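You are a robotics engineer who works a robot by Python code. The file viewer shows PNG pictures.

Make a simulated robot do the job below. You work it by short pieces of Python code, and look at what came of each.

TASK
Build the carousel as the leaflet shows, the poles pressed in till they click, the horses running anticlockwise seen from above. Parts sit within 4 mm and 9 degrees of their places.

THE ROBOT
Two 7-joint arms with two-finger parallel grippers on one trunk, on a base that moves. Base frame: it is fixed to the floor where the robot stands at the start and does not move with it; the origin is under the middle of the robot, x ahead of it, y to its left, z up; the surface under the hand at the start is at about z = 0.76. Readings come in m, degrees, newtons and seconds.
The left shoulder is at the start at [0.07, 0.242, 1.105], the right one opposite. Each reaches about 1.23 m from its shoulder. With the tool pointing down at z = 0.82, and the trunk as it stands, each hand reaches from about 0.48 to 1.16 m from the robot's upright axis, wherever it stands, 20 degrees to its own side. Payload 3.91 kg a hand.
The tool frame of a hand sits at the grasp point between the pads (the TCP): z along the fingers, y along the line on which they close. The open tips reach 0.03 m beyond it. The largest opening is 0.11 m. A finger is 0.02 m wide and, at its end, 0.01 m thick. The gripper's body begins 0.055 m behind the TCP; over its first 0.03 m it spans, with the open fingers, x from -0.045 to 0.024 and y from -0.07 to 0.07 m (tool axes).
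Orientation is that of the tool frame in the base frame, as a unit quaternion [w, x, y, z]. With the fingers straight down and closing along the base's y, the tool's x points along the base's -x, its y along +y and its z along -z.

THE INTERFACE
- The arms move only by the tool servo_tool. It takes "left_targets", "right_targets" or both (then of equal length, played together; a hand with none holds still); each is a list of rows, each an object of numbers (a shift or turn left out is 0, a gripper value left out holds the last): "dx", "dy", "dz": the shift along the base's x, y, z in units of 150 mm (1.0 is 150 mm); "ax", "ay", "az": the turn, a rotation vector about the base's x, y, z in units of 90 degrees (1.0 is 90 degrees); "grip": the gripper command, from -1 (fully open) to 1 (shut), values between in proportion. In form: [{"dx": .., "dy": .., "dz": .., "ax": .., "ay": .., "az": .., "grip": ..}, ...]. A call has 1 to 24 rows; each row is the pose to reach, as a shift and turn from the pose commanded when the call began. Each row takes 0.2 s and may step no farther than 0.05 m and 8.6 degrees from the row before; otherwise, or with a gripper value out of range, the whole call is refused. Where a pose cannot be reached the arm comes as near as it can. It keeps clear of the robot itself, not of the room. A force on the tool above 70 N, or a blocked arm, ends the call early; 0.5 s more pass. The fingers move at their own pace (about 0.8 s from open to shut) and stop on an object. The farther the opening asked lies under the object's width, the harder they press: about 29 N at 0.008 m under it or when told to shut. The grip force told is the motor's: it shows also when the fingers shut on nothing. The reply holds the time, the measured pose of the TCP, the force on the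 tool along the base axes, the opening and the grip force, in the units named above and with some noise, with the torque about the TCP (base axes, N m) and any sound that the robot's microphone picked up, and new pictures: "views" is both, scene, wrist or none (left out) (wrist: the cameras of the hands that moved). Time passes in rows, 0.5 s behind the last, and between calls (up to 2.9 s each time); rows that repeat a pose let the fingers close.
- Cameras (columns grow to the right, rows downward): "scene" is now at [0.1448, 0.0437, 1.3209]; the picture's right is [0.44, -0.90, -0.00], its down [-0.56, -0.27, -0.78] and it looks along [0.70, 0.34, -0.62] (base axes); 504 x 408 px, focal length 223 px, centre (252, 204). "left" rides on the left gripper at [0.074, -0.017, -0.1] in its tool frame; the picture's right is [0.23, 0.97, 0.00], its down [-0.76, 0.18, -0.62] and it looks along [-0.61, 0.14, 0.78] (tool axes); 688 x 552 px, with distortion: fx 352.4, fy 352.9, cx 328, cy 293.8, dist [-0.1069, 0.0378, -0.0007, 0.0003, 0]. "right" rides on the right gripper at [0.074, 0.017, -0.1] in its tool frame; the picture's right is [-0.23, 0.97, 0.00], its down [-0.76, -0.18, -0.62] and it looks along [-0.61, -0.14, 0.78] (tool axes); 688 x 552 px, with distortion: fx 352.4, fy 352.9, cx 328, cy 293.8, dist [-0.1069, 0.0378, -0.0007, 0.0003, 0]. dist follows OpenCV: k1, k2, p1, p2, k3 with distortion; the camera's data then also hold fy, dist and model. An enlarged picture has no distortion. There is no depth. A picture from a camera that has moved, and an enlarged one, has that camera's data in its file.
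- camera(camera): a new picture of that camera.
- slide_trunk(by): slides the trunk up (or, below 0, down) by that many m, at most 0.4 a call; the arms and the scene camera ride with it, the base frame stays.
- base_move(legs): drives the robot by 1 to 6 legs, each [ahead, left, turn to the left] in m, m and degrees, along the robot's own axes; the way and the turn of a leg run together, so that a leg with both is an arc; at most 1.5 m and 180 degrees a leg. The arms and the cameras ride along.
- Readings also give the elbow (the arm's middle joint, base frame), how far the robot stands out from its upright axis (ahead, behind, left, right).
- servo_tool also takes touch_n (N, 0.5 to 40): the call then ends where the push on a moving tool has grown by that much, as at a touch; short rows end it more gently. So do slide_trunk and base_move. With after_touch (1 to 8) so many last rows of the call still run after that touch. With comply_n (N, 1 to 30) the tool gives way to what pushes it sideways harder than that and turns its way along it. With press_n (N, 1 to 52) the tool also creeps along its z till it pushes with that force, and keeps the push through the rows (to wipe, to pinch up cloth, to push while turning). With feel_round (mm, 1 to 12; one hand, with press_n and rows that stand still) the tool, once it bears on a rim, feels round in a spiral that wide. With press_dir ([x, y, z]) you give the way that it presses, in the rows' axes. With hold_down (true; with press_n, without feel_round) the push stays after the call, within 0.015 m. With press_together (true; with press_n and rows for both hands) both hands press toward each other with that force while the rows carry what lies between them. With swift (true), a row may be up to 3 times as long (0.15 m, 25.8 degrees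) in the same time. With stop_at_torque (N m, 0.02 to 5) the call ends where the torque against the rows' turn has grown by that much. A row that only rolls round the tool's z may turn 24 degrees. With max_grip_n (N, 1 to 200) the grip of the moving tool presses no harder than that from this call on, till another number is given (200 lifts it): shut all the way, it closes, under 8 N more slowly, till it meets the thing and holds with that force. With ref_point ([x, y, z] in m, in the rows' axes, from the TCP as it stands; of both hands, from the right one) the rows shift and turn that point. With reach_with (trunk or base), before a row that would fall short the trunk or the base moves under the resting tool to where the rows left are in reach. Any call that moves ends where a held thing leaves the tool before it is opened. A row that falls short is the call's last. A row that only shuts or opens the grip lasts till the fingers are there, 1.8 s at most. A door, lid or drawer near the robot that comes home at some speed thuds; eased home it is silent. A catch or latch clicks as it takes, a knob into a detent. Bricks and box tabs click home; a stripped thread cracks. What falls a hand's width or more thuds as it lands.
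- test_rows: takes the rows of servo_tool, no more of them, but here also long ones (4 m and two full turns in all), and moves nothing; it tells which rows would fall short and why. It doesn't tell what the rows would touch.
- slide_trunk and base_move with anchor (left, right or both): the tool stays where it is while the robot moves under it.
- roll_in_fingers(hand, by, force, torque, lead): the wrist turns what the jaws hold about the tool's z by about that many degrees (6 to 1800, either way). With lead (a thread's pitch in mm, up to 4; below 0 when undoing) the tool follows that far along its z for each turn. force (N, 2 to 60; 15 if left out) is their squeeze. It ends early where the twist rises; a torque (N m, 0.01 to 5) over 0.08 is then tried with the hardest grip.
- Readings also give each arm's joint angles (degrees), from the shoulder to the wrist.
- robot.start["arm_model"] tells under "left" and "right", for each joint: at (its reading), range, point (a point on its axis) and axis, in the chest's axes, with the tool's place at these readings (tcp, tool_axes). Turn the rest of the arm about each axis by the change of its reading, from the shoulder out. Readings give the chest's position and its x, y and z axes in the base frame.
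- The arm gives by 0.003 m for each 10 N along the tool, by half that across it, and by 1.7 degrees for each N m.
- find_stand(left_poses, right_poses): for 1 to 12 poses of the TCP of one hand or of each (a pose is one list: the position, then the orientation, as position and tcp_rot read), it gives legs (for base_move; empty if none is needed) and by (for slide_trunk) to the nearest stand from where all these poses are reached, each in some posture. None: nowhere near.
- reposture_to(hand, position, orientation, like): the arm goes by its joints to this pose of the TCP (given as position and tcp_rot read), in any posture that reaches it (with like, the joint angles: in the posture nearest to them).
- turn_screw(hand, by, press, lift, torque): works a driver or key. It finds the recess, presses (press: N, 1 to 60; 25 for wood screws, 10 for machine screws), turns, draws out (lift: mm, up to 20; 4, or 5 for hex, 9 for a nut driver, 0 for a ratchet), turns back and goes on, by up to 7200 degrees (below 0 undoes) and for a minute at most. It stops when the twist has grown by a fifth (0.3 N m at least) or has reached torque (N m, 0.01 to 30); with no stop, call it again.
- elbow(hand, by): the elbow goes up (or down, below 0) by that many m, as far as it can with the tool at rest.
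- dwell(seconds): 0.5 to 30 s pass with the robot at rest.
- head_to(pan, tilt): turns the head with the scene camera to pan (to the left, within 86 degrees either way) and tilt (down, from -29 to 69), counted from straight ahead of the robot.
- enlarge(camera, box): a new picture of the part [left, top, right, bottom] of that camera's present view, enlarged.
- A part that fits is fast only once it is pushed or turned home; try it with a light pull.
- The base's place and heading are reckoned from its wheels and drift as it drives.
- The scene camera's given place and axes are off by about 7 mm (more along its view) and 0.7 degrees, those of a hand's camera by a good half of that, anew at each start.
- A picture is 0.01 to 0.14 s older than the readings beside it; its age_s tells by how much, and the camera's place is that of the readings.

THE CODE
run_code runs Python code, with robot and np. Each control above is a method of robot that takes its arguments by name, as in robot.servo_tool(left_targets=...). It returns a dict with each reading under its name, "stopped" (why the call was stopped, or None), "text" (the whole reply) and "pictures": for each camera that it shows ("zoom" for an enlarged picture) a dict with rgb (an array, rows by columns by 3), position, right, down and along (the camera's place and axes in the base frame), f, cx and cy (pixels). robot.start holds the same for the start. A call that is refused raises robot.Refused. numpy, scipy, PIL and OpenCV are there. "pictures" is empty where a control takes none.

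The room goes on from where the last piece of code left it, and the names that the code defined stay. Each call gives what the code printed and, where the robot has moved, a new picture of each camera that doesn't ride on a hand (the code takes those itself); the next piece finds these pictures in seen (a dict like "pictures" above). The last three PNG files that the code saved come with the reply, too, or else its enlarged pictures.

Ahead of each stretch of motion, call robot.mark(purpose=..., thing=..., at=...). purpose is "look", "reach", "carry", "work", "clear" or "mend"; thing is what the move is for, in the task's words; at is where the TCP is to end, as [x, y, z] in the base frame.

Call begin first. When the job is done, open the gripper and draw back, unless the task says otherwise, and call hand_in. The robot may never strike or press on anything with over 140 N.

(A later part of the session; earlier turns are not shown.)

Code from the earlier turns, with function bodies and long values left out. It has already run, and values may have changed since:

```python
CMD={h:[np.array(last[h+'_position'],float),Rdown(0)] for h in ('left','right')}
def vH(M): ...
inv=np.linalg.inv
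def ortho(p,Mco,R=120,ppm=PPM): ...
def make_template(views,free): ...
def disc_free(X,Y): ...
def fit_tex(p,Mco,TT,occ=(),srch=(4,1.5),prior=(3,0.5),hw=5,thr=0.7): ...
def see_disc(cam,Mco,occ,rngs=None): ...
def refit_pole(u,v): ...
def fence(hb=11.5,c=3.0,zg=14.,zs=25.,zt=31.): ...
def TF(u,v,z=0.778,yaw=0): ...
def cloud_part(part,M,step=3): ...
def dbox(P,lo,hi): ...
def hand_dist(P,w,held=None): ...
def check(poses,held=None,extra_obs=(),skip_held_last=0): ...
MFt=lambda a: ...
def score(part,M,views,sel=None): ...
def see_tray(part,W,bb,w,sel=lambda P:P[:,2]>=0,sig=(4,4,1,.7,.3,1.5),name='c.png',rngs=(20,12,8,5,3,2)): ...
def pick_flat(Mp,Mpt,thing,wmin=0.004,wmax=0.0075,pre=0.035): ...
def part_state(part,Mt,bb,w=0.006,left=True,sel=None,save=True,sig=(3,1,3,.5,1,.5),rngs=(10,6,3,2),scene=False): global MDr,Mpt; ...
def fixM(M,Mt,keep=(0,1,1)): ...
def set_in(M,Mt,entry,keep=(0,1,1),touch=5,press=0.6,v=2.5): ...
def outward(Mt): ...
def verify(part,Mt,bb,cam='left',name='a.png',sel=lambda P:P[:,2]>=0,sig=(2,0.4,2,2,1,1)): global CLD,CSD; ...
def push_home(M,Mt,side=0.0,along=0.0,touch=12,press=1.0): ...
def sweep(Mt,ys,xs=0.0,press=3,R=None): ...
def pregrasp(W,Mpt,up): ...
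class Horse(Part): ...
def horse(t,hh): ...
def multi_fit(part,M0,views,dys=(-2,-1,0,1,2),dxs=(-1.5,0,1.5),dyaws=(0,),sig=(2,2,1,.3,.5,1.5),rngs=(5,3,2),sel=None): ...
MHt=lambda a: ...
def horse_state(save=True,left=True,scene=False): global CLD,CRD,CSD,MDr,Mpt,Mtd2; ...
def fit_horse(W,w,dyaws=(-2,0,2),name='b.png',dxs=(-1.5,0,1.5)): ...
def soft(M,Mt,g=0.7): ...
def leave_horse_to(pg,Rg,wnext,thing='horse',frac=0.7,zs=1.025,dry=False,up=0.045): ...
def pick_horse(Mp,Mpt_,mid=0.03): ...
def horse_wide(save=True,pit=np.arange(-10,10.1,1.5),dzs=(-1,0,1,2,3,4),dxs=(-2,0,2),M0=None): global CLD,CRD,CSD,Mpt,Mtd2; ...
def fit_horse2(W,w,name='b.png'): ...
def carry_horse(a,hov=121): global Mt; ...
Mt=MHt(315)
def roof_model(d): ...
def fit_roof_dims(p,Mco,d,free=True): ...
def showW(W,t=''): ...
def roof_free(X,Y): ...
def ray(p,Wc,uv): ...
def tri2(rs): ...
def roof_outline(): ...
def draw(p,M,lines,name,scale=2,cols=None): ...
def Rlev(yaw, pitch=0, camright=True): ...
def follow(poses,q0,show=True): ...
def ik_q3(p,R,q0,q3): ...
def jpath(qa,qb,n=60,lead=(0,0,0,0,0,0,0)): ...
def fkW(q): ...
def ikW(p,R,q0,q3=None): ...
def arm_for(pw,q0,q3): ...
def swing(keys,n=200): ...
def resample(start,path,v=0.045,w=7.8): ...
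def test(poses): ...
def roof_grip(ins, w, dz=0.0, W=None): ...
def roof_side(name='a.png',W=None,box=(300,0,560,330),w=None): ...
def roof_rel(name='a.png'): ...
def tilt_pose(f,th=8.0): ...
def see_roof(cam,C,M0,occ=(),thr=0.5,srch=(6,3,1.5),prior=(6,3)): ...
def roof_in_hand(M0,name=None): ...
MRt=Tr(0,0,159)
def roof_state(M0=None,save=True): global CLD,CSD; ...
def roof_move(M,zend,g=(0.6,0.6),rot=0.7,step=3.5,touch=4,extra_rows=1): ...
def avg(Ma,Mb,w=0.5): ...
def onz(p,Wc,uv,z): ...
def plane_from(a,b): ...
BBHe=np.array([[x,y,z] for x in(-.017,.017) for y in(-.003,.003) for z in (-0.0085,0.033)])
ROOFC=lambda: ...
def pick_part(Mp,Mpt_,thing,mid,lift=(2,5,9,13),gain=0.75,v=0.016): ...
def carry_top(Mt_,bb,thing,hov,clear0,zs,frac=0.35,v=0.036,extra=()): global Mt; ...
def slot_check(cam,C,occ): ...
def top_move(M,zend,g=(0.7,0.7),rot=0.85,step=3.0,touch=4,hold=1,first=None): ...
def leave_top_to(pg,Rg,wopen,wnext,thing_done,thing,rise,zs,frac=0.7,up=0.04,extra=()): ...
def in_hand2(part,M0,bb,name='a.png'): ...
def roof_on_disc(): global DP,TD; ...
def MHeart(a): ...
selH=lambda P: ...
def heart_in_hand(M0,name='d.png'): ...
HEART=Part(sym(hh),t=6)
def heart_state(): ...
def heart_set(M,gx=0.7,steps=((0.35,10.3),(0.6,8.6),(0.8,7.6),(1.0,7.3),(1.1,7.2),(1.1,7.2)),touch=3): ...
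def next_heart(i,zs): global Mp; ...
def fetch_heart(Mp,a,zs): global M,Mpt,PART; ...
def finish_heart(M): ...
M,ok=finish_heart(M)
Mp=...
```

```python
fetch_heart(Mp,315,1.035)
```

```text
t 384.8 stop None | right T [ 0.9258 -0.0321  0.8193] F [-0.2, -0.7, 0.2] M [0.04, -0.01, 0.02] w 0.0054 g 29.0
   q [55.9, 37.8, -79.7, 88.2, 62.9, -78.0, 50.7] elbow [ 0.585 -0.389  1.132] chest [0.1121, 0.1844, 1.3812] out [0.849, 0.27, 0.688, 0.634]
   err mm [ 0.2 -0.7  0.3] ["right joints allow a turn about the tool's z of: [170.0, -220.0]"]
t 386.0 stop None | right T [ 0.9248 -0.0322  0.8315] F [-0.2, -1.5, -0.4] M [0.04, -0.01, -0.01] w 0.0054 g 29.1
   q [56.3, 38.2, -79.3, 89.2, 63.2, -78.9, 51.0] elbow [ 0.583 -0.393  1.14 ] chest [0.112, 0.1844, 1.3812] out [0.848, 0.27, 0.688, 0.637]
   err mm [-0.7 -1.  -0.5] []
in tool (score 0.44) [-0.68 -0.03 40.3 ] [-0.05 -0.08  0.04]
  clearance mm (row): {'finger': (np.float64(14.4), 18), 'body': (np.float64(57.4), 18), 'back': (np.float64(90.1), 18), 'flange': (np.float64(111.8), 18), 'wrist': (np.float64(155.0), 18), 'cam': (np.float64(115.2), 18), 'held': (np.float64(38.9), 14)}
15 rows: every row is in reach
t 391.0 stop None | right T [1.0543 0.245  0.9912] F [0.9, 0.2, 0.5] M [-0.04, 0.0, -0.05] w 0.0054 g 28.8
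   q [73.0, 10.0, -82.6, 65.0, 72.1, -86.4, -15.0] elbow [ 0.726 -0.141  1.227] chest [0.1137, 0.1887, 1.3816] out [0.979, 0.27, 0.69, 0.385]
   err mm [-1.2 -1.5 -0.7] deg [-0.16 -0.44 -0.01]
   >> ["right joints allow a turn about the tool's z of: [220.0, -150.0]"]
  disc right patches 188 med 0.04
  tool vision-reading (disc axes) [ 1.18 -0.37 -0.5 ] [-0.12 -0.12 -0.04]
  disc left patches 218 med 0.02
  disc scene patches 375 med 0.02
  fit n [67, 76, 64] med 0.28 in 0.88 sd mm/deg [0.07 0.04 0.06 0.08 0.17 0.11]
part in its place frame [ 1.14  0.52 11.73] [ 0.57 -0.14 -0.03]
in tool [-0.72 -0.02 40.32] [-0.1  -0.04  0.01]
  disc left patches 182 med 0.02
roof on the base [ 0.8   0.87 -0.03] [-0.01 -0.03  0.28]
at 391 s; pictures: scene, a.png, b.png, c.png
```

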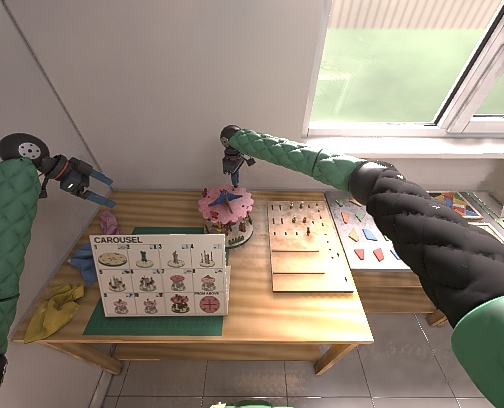

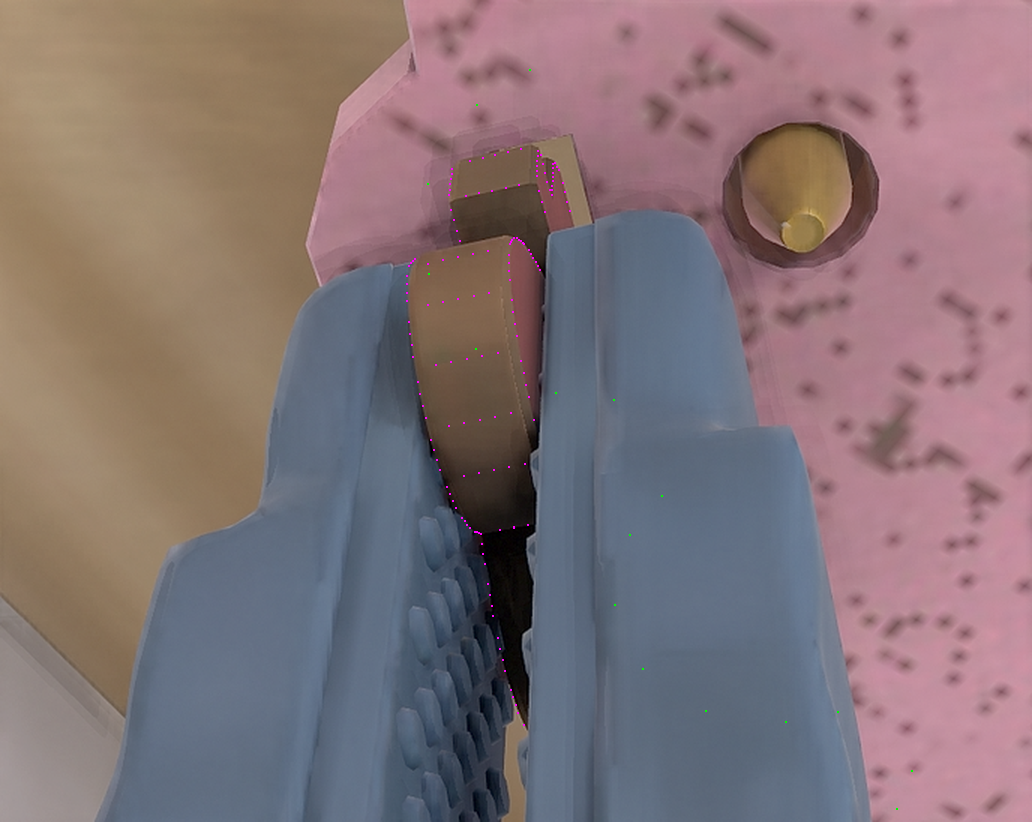

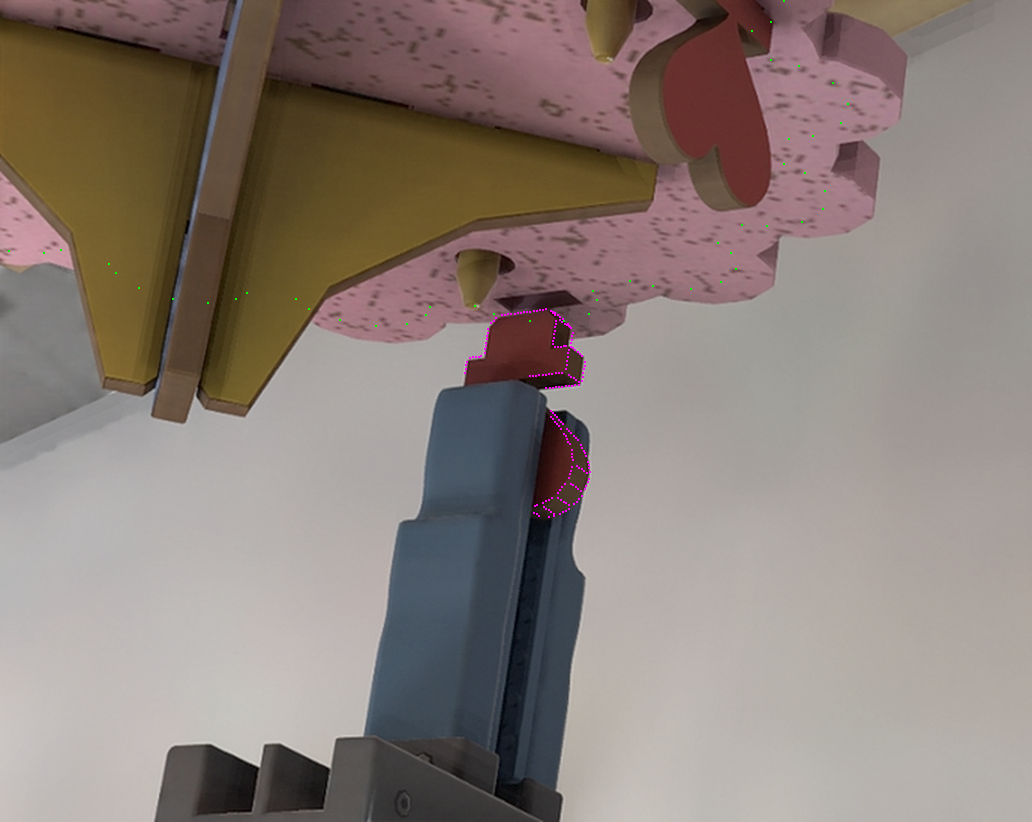

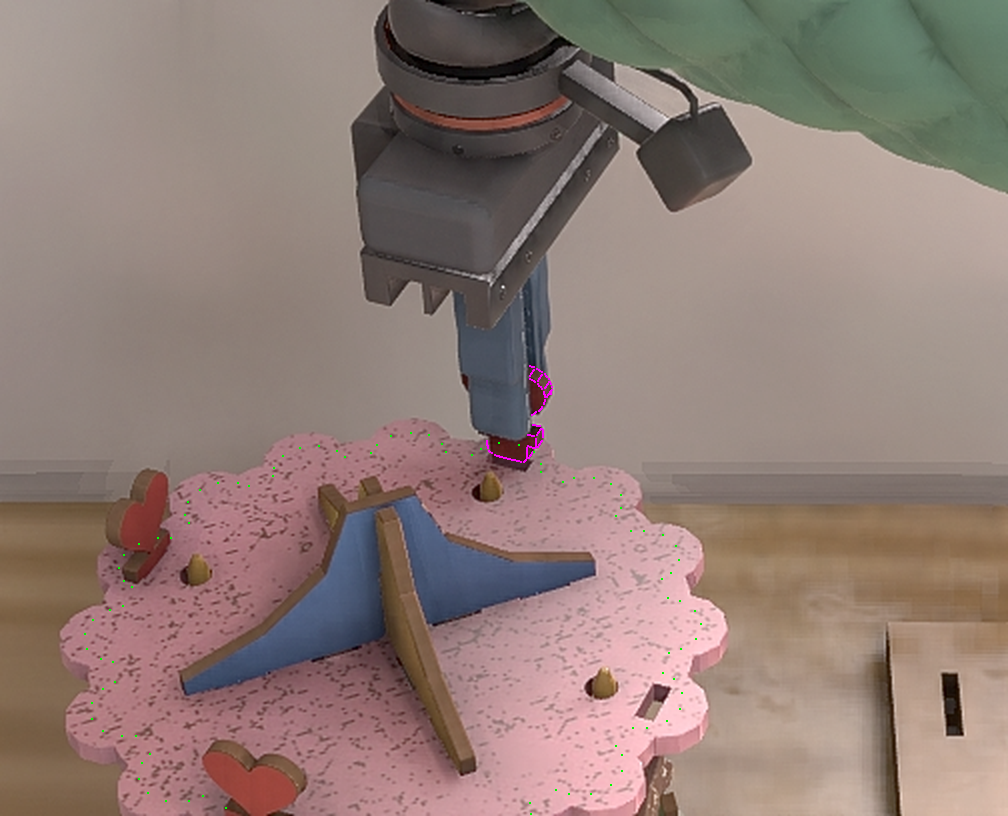

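```python
robot.mark(purpose='work',thing='heart',at=(CMD['right'][0]-[0,0,0.0117]).tolist())
r=heart_set(M,gx=0.55); M=heart_state()
```

```text
t 392.4 stop None | right T [1.0559 0.2461 0.9867] F [0.2, 0.6, 0.4] M [0.02, -0.02, -0.04] w 0.0054 g 29.4
   q [72.8, 9.8, -82.6, 64.7, 72.0, -86.2, -15.1] elbow [ 0.724 -0.143  1.229] chest [0.1138, 0.1888, 1.3816] out [0.979, 0.27, 0.69, 0.383]
   err mm [ 1.2 -0.1 -0.4] []
  disc right patches 181 med 0.04
  tool vision-reading (disc axes) [-0.47  0.66  0.32] [-0.11 -0.13 -0.02]
  disc left patches 217 med 0.02
  disc scene patches 375 med 0.02
  fit n [66, 77, 64] med 0.31 in 0.87 sd mm/deg [0.07 0.04 0.07 0.08 0.17 0.11]
part in its place frame [-0.3   0.14  7.83] [ 0.55 -0.07  0.01]
in tool [-0.73 -0.01 40.31] [-0.13 -0.09 -0.01]
  disc left patches 182 med 0.02
roof on the base [ 0.8   0.9  -0.01] [-0.01 -0.03  0.28]
at 392 s; pictures: scene, a.png, b.png, c.png
```

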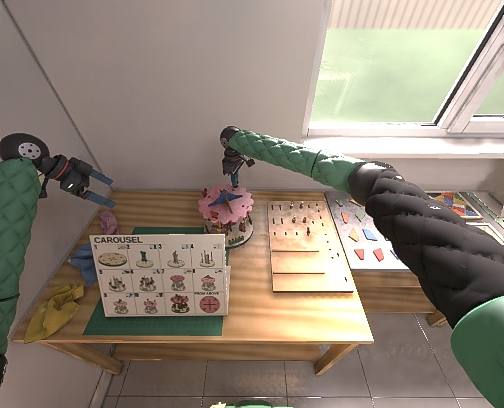

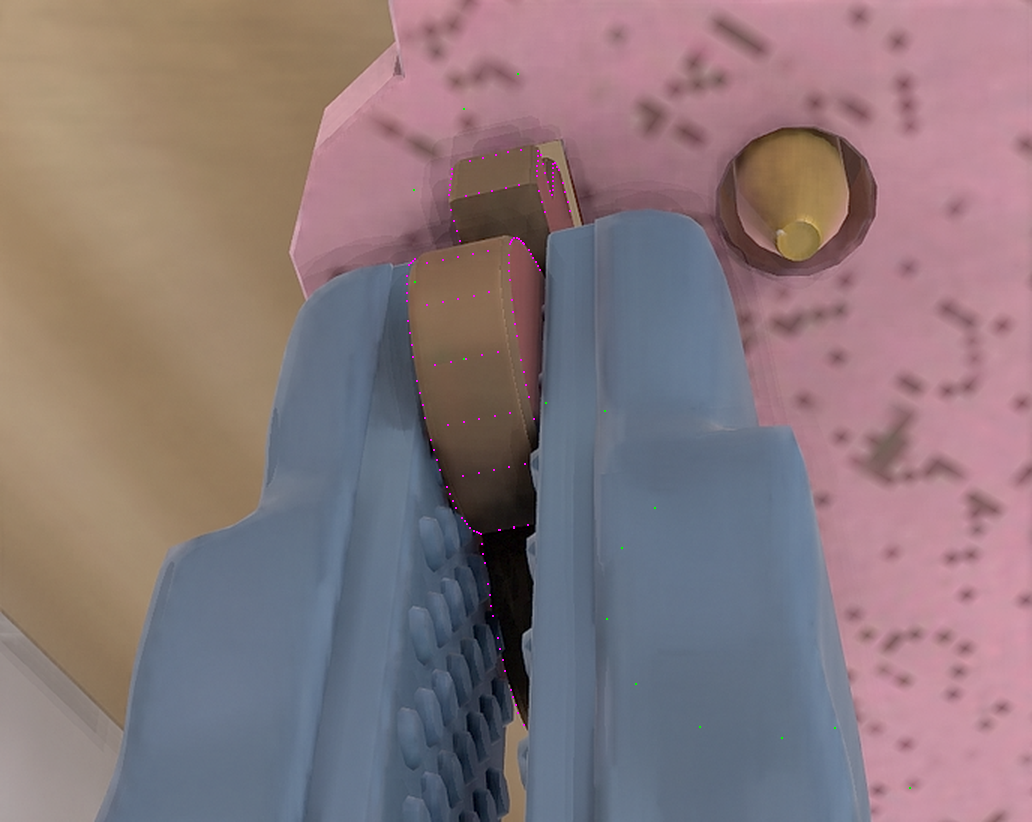

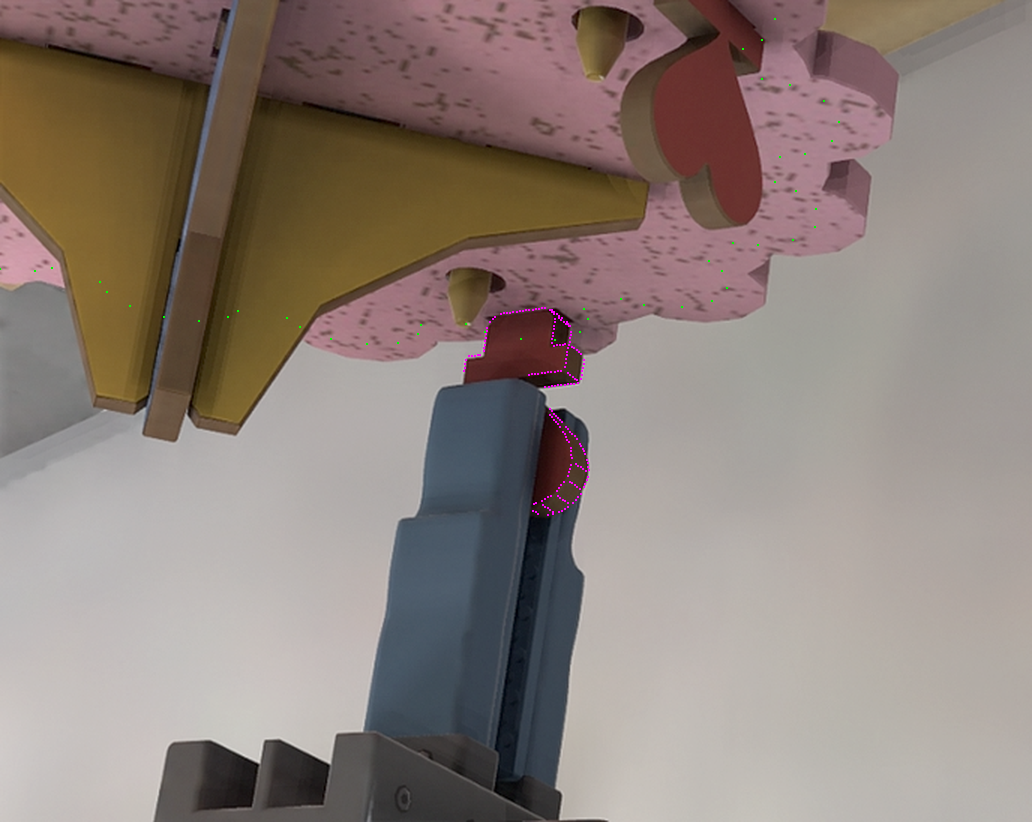

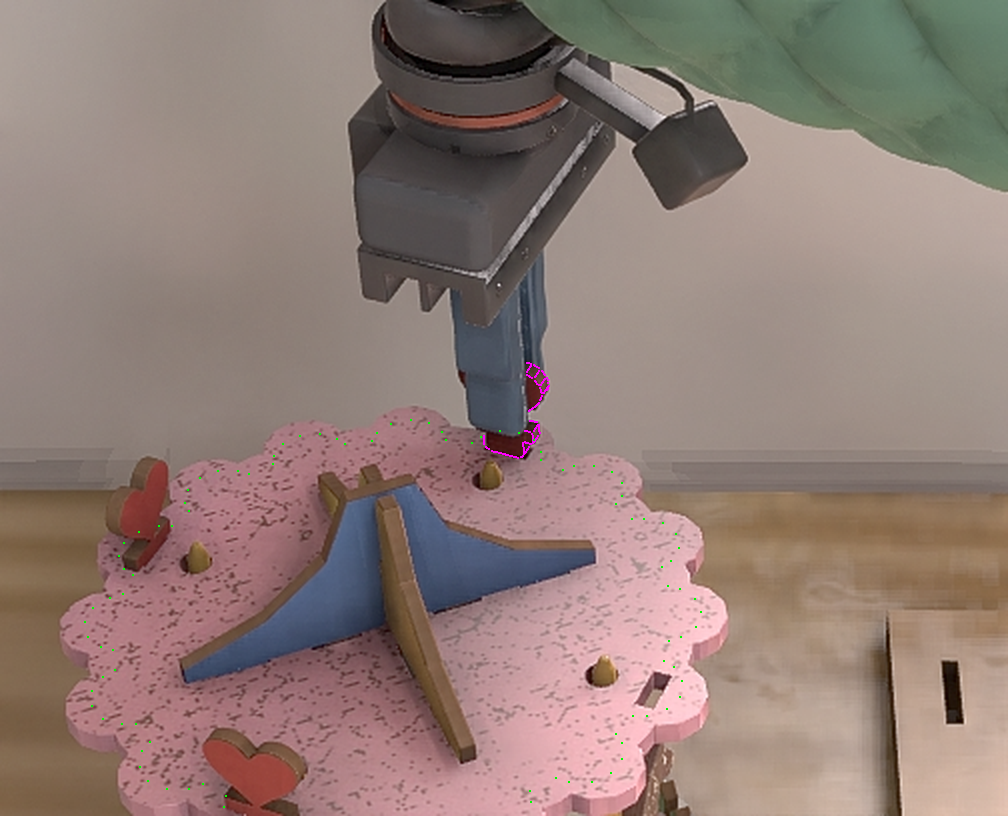

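```python
M,ok=finish_heart(M)
if ok:
    Mp=next_heart(3,1.025)
```

```text
t 393.8 stop None | right T [1.0569 0.2454 0.979 ] F [0.0, 0.4, -0.2] M [0.01, 0.02, -0.01] w 0.0054 g 29.3
   q [72.4, 9.7, -82.7, 64.2, 71.7, -85.8, -15.4] elbow [ 0.725 -0.141  1.226] chest [0.1137, 0.1888, 1.3816] out [0.98, 0.27, 0.69, 0.382]
   err mm [ 2.4 -0.5 -0.4] []
  disc right patches 153 med 0.04
  tool vision-reading (disc axes) [-1.08  1.5   1.1 ] [-0.24 -0.26  0.07]
  disc left patches 217 med 0.02
  disc scene patches 373 med 0.02
  fit n [65, 78, 64] med 0.31 in 0.9 sd mm/deg [0.07 0.05 0.07 0.09 0.17 0.1 ]
part in its place frame [-0.14  0.19  0.99] [ 0.74 -0.11  0.11]
in tool [-0.69  0.   40.25] [-0.12 -0.05 -0.03]
  disc left patches 181 med 0.02
roof on the base [1.34 0.33 0.06] [0.16 0.14 0.19]
ok True
  clearance mm (row): {'finger': (np.float64(25.2), 0), 'body': (np.float64(85.3), 0), 'back': (np.float64(112.9), 0), 'flange': (np.float64(141.3), 0), 'wrist': (np.float64(184.5), 0), 'cam': (np.float64(152.5), 0)}
16 rows: every row is in reach
opened 0.0156 [0.4, 0.9, -0.2] None []
t 398.8 stop None | right T [ 0.9275 -0.082   0.8548] F [-0.7, 0.0, -0.1] M [0.0, -0.01, 0.0] w 0.0244 g 0.1
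   q [57.3, 42.6, -78.6, 91.0, 65.6, -79.1, 47.9] elbow [ 0.567 -0.427  1.159] chest [0.1137, 0.1853, 1.3793] out [0.85, 0.27, 0.688, 0.672]
   err mm [ 1.8  0.3 -0.4] deg [-0.11 -0.01  0.02]
   >> ["right joints allow a turn about the tool's z of: [130.0, -220.0]"]
  disc left patches 218 med 0.02
  fit n [161] med 0.3 in 0.93 sd mm/deg [0.18 0.19 0.12 0.4  0.24 0.4 ]
placed [ 0.12 -0.    0.15] [-0.31 -0.2   0.39]
  fit n [135] med 0.21 in 0.9 sd mm/deg [0.13 0.04 0.26 0.08 0.13 0.09]
in tool [ 0.06  0.91 76.81] [-0.22  0.   -0.02]
in table [927.43 -81.28 777.99] [0.11 0.01 0.54]
at 399 s; pictures: scene, b.png, e.png, c.png
```

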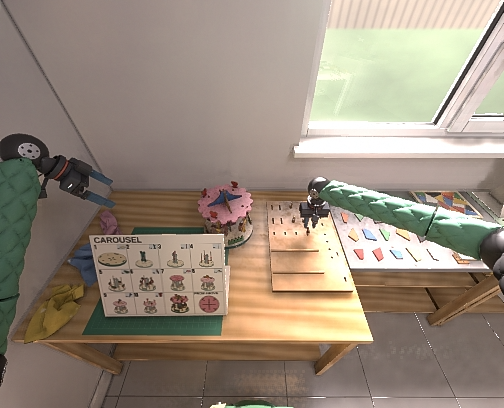

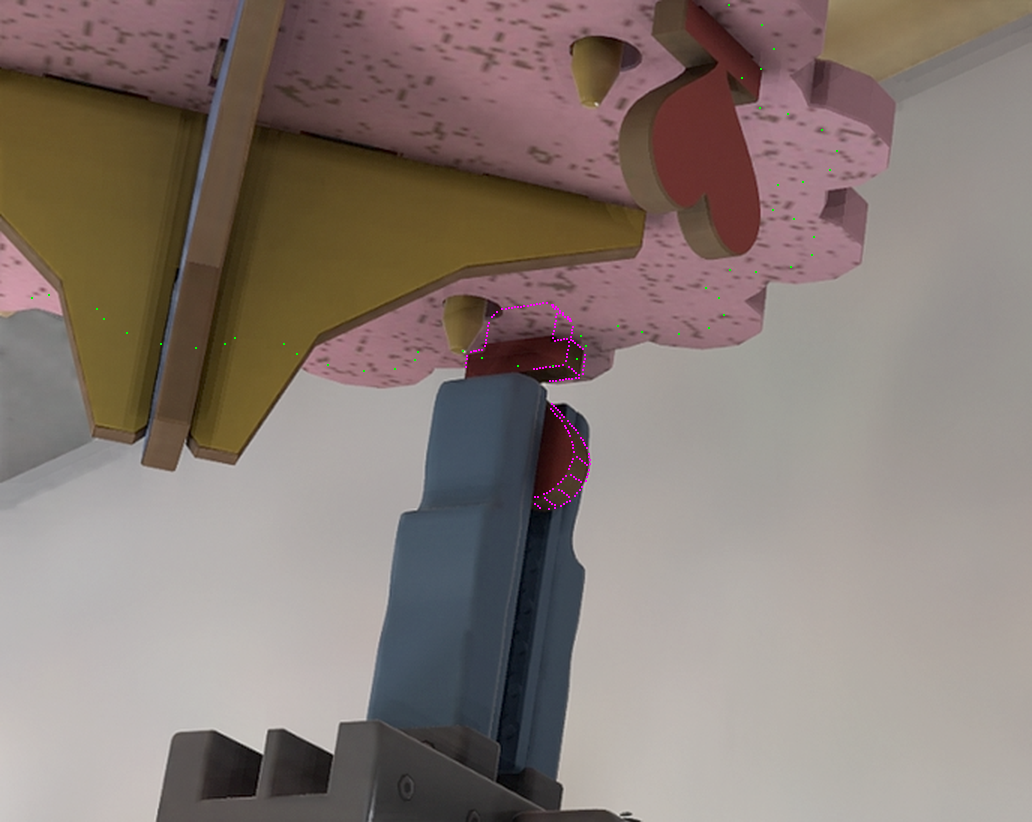

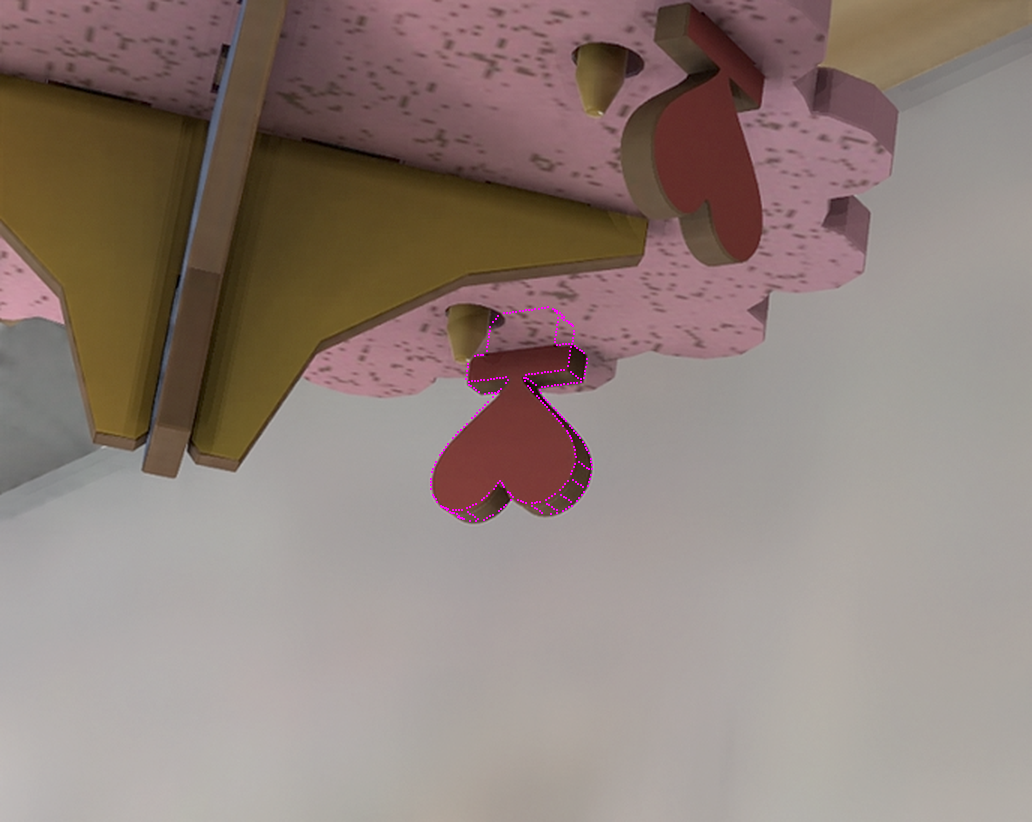

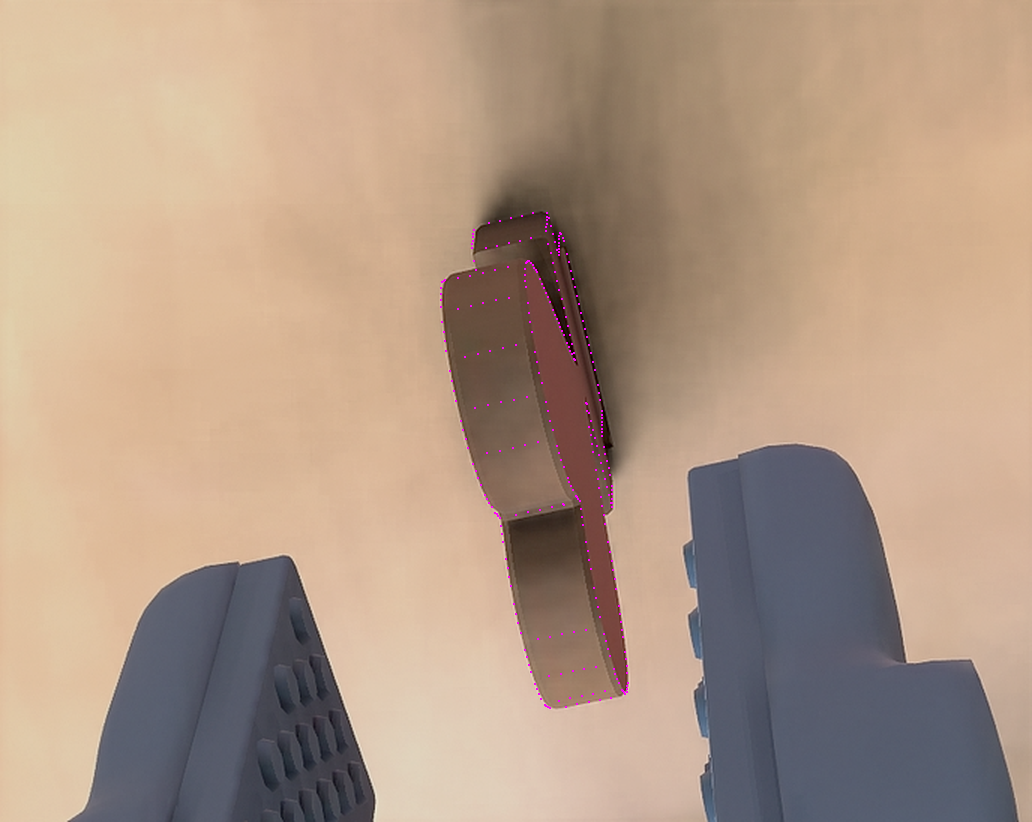

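```python
fetch_heart(Mp,225,1.028)
```

```text
t 401.1 stop None | right T [ 0.9264 -0.0809  0.8202] F [0.1, 0.9, -0.4] M [-0.01, -0.01, 0.02] w 0.0054 g 28.8
   q [55.4, 41.3, -78.9, 88.2, 64.1, -77.0, 47.1] elbow [ 0.566 -0.416  1.144] chest [0.1135, 0.1853, 1.3793] out [0.851, 0.27, 0.688, 0.662]
   err mm [-0.2  0.4  1. ] ["right joints allow a turn about the tool's z of: [130.0, -220.0]"]
t 402.3 stop None | right T [ 0.9267 -0.0819  0.8328] F [0.2, -0.9, -0.4] M [-0.01, -0.01, -0.03] w 0.0054 g 28.9
   q [55.9, 41.8, -78.5, 89.2, 64.5, -77.9, 47.2] elbow [ 0.566 -0.419  1.147] chest [0.1135, 0.1853, 1.3793] out [0.851, 0.27, 0.688, 0.666]
   err mm [ 0.3 -0.5  0.6] []
in tool (score 0.48) [ 0.03 -0.02 41.55] [-0.12  0.    0.  ]
  clearance mm (row): {'finger': (np.float64(15.5), 15), 'body': (np.float64(58.4), 15), 'back': (np.float64(91.0), 15), 'flange': (np.float64(112.8), 15), 'wrist': (np.float64(156.0), 15), 'cam': (np.float64(115.7), 15), 'held': (np.float64(52.3), 11)}
12 rows: every row is in reach
t 406.1 stop None | right T [0.9325 0.188  0.9928] F [-0.1, 0.3, -0.3] M [0.02, 0.0, 0.01] w 0.0054 g 28.9
   q [65.1, 21.7, -76.4, 90.1, 66.5, -93.4, 85.3] elbow [ 0.68  -0.249  1.174] chest [0.1121, 0.1875, 1.382] out [0.851, 0.27, 0.689, 0.493]
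   err mm [ 1.1 -1.1 -0.4] deg [-0.08 -0.04  0.12]
   >> ["right joints allow a turn about the tool's z of: [100.0, -260.0]"]
  disc right patches 199 med 0.04
  tool vision-reading (disc axes) [ 0.7   0.07 -0.26] [ 0.04 -0.01  0.16]
  disc left patches 218 med 0.02
  disc scene patches 304 med 0.02
  fit n [69, 81, 82] med 0.35 in 0.86 sd mm/deg [0.07 0.04 0.08 0.08 0.2  0.11]
part in its place frame [-1.69  0.29 12.92] [0.03 0.38 0.31]
in tool [ 0.06  0.06 40.99] [-0.13 -0.34 -0.02]
  disc left patches 182 med 0.01
roof on the base [ 0.91  0.79 -0.03] [-0.01 -0.03  0.17]
at 406 s; pictures: scene, a.png, b.png, c.png
```

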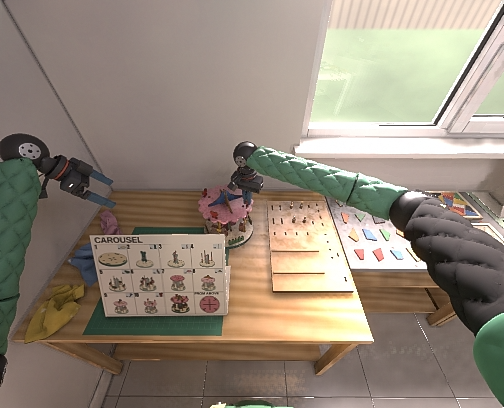

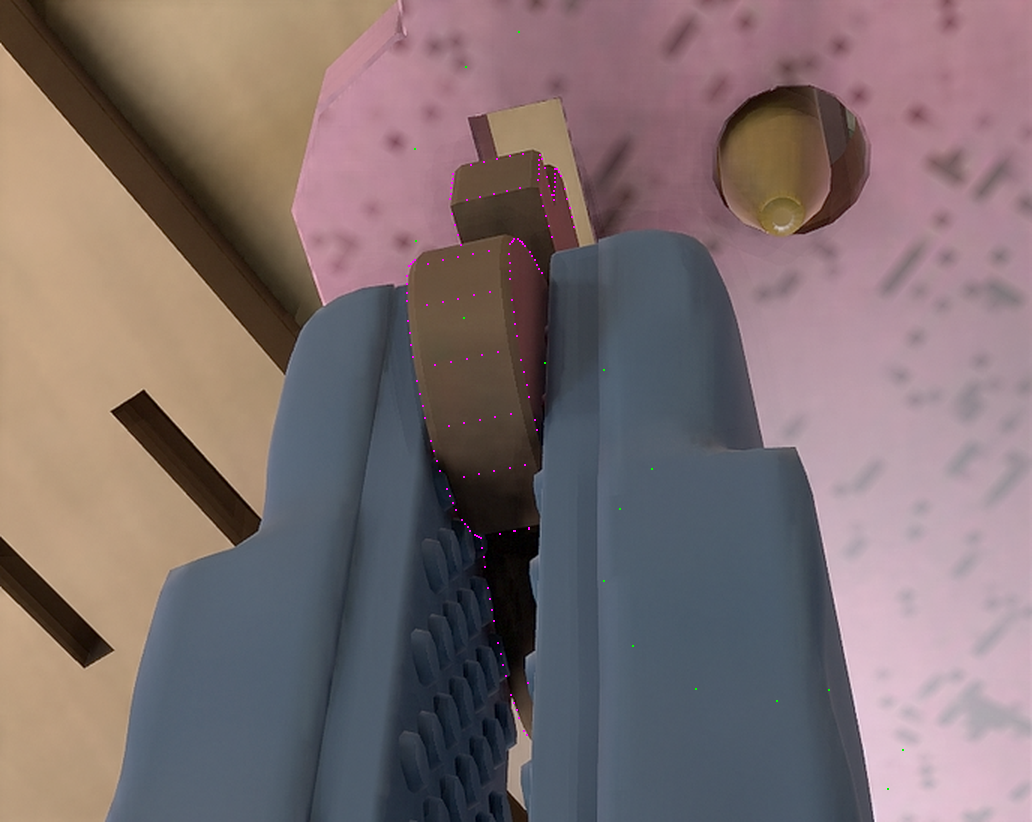

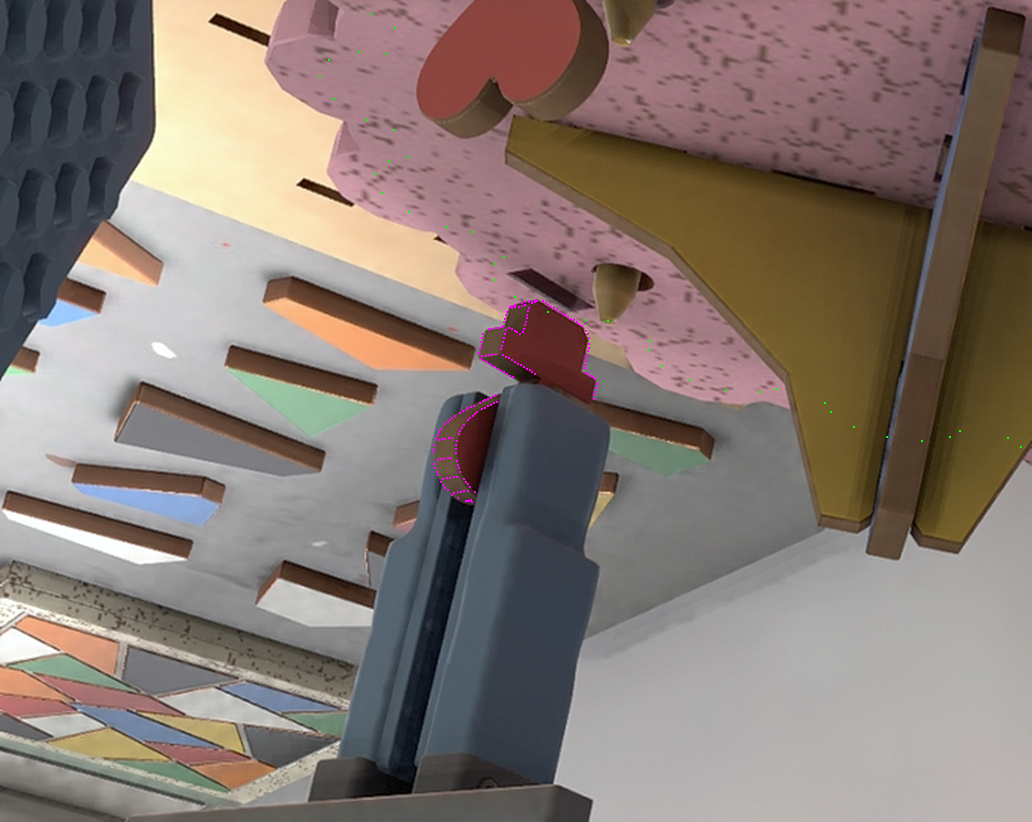

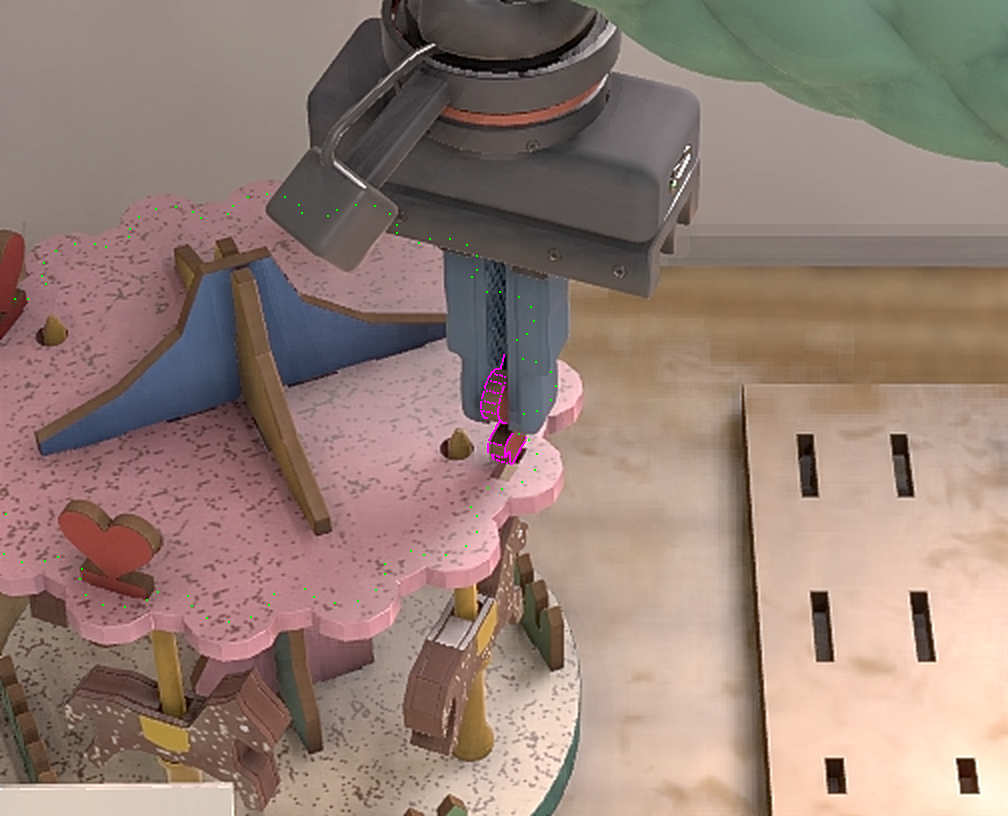

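```python
robot.mark(purpose='work',thing='heart',at=(CMD['right'][0]-[0,0,0.013]).tolist()); r=heart_set(M,gx=0.6); M=heart_state()
```

```text
t 407.5 stop None | right T [0.9315 0.1897 0.9869] F [-0.8, 1.3, 0.2] M [0.01, -0.02, 0.0] w 0.0054 g 29.1
   q [64.8, 21.7, -76.5, 90.0, 66.2, -93.1, 85.3] elbow [ 0.679 -0.252  1.174] chest [0.1122, 0.1873, 1.382] out [0.85, 0.27, 0.689, 0.493]
   err mm [ 0.3  0.3 -0.4] []
  disc right patches 173 med 0.05
  tool vision-reading (disc axes) [-0.2  -0.95 -0.21] [ 0.07 -0.01  0.11]
  disc left patches 218 med 0.02
  disc scene patches 293 med 0.02
  fit n [71, 76, 82] med 0.32 in 0.9 sd mm/deg [0.07 0.04 0.08 0.08 0.19 0.11]
part in its place frame [-0.39  0.25  7.05] [-0.01  0.29  0.31]
in tool [ 0.07  0.07 40.96] [-0.15 -0.27 -0.04]
  disc left patches 181 med 0.02
roof on the base [ 0.9   0.8  -0.01] [-0.02 -0.03  0.18]
at 408 s; pictures: scene, a.png, b.png, c.png
```

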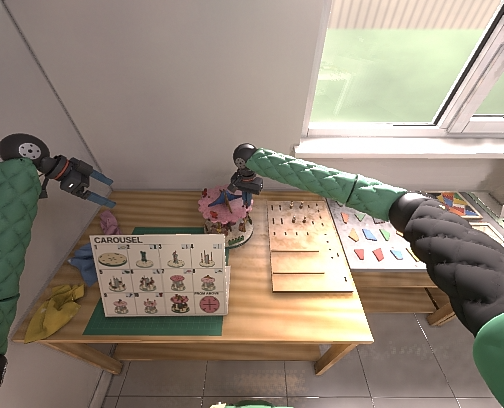

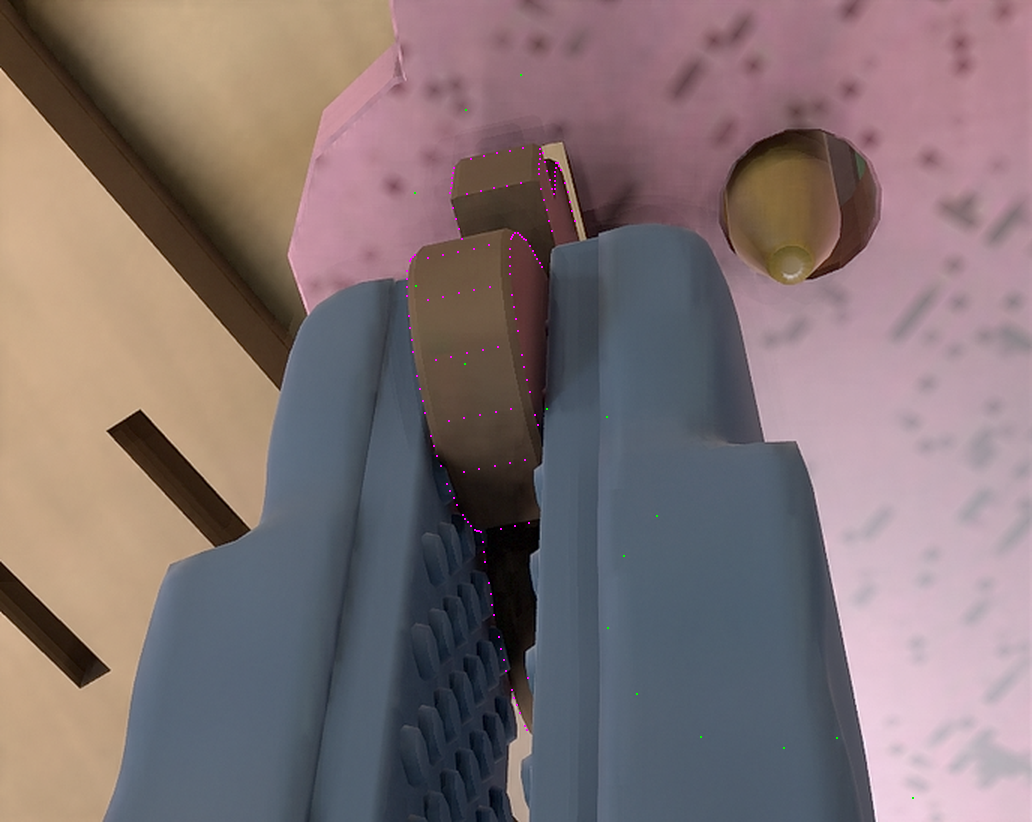

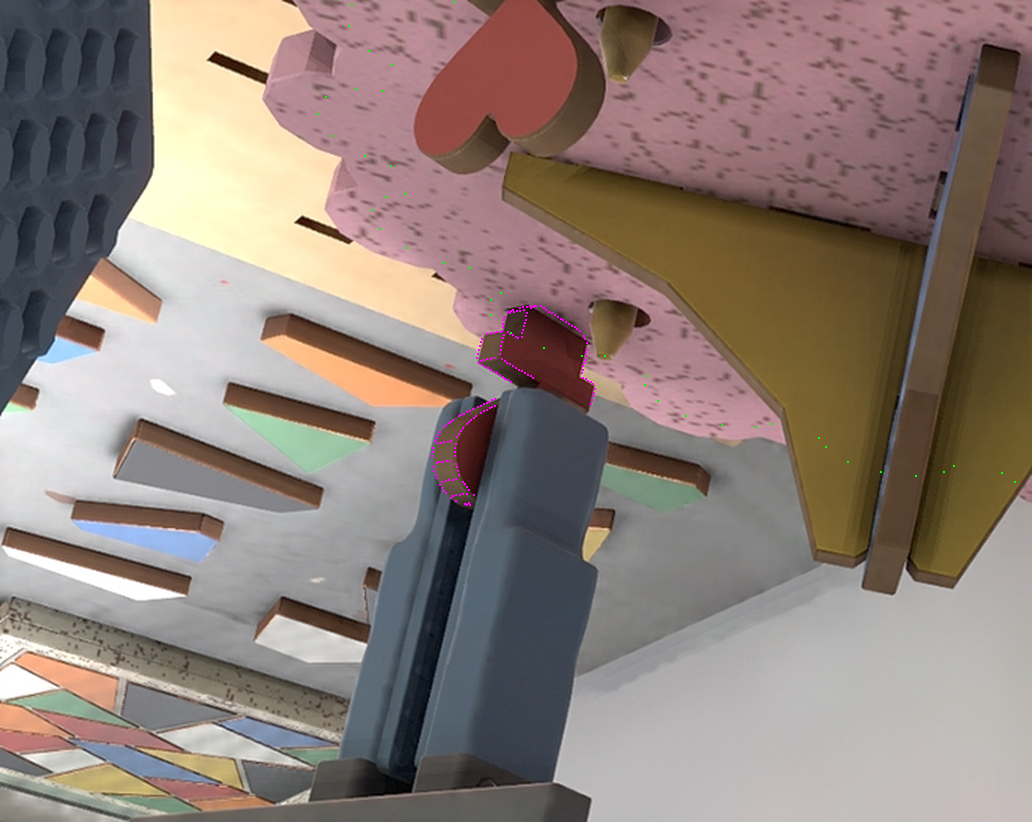

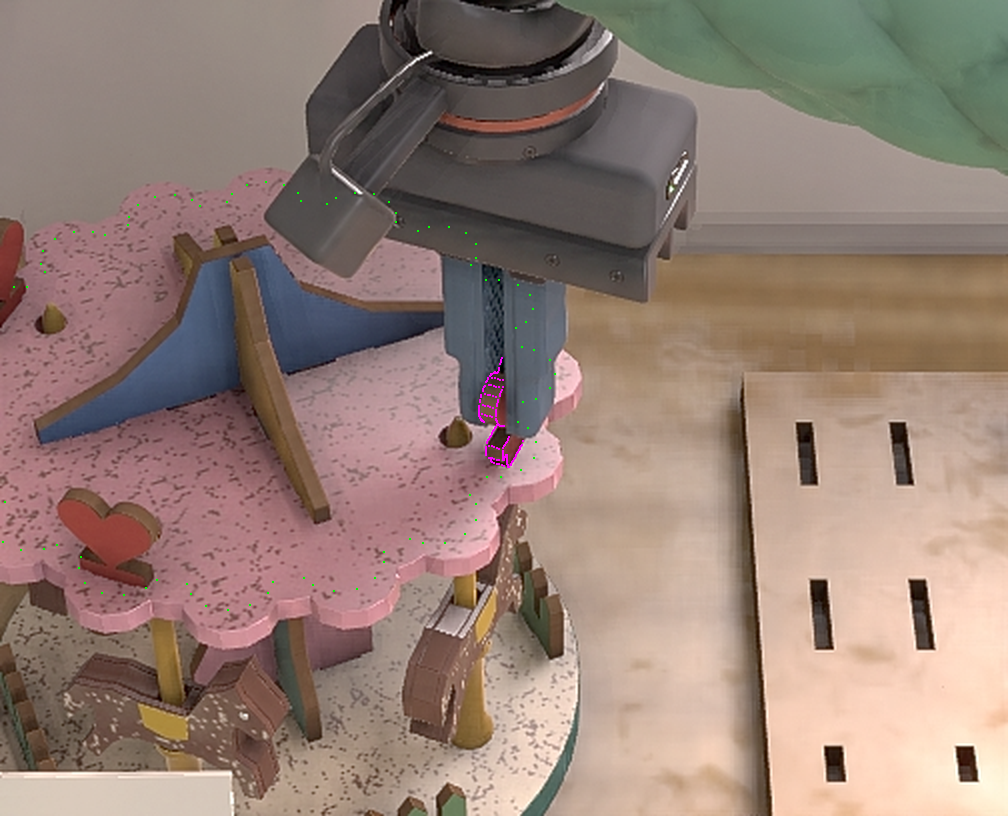

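```python
M,ok=finish_heart(M)
```

```text
t 408.7 stop None | right T [0.9296 0.1898 0.9796] F [0.4, 0.3, -0.2] M [-0.02, 0.06, -0.03] w 0.0054 g 29.0
   q [64.4, 21.5, -76.7, 89.7, 65.8, -92.8, 85.1] elbow [ 0.676 -0.249  1.166] chest [0.1121, 0.1873, 1.382] out [0.85, 0.27, 0.689, 0.492]
   err mm [-1.4 -0.2 -0.8] []
  disc right patches 146 med 0.04
  tool vision-reading (disc axes) [ 1.61 -1.1   0.23] [-0.   -0.04  0.29]
  disc left patches 220 med 0.02
  disc scene patches 286 med 0.02
  fit n [70, 71, 85] med 0.34 in 0.88 sd mm/deg [0.08 0.05 0.09 0.09 0.21 0.11]
part in its place frame [-0.07  0.01  0.06] [0.14 0.2  0.55]
in tool [ 0.05  0.06 41.05] [-0.15 -0.23 -0.06]
  disc left patches 181 med 0.02
roof on the base [ 0.93  0.83 -0.03] [-0.   -0.04 -0.03]
ok True
at 409 s; pictures: scene, a.png, b.png, c.png
```

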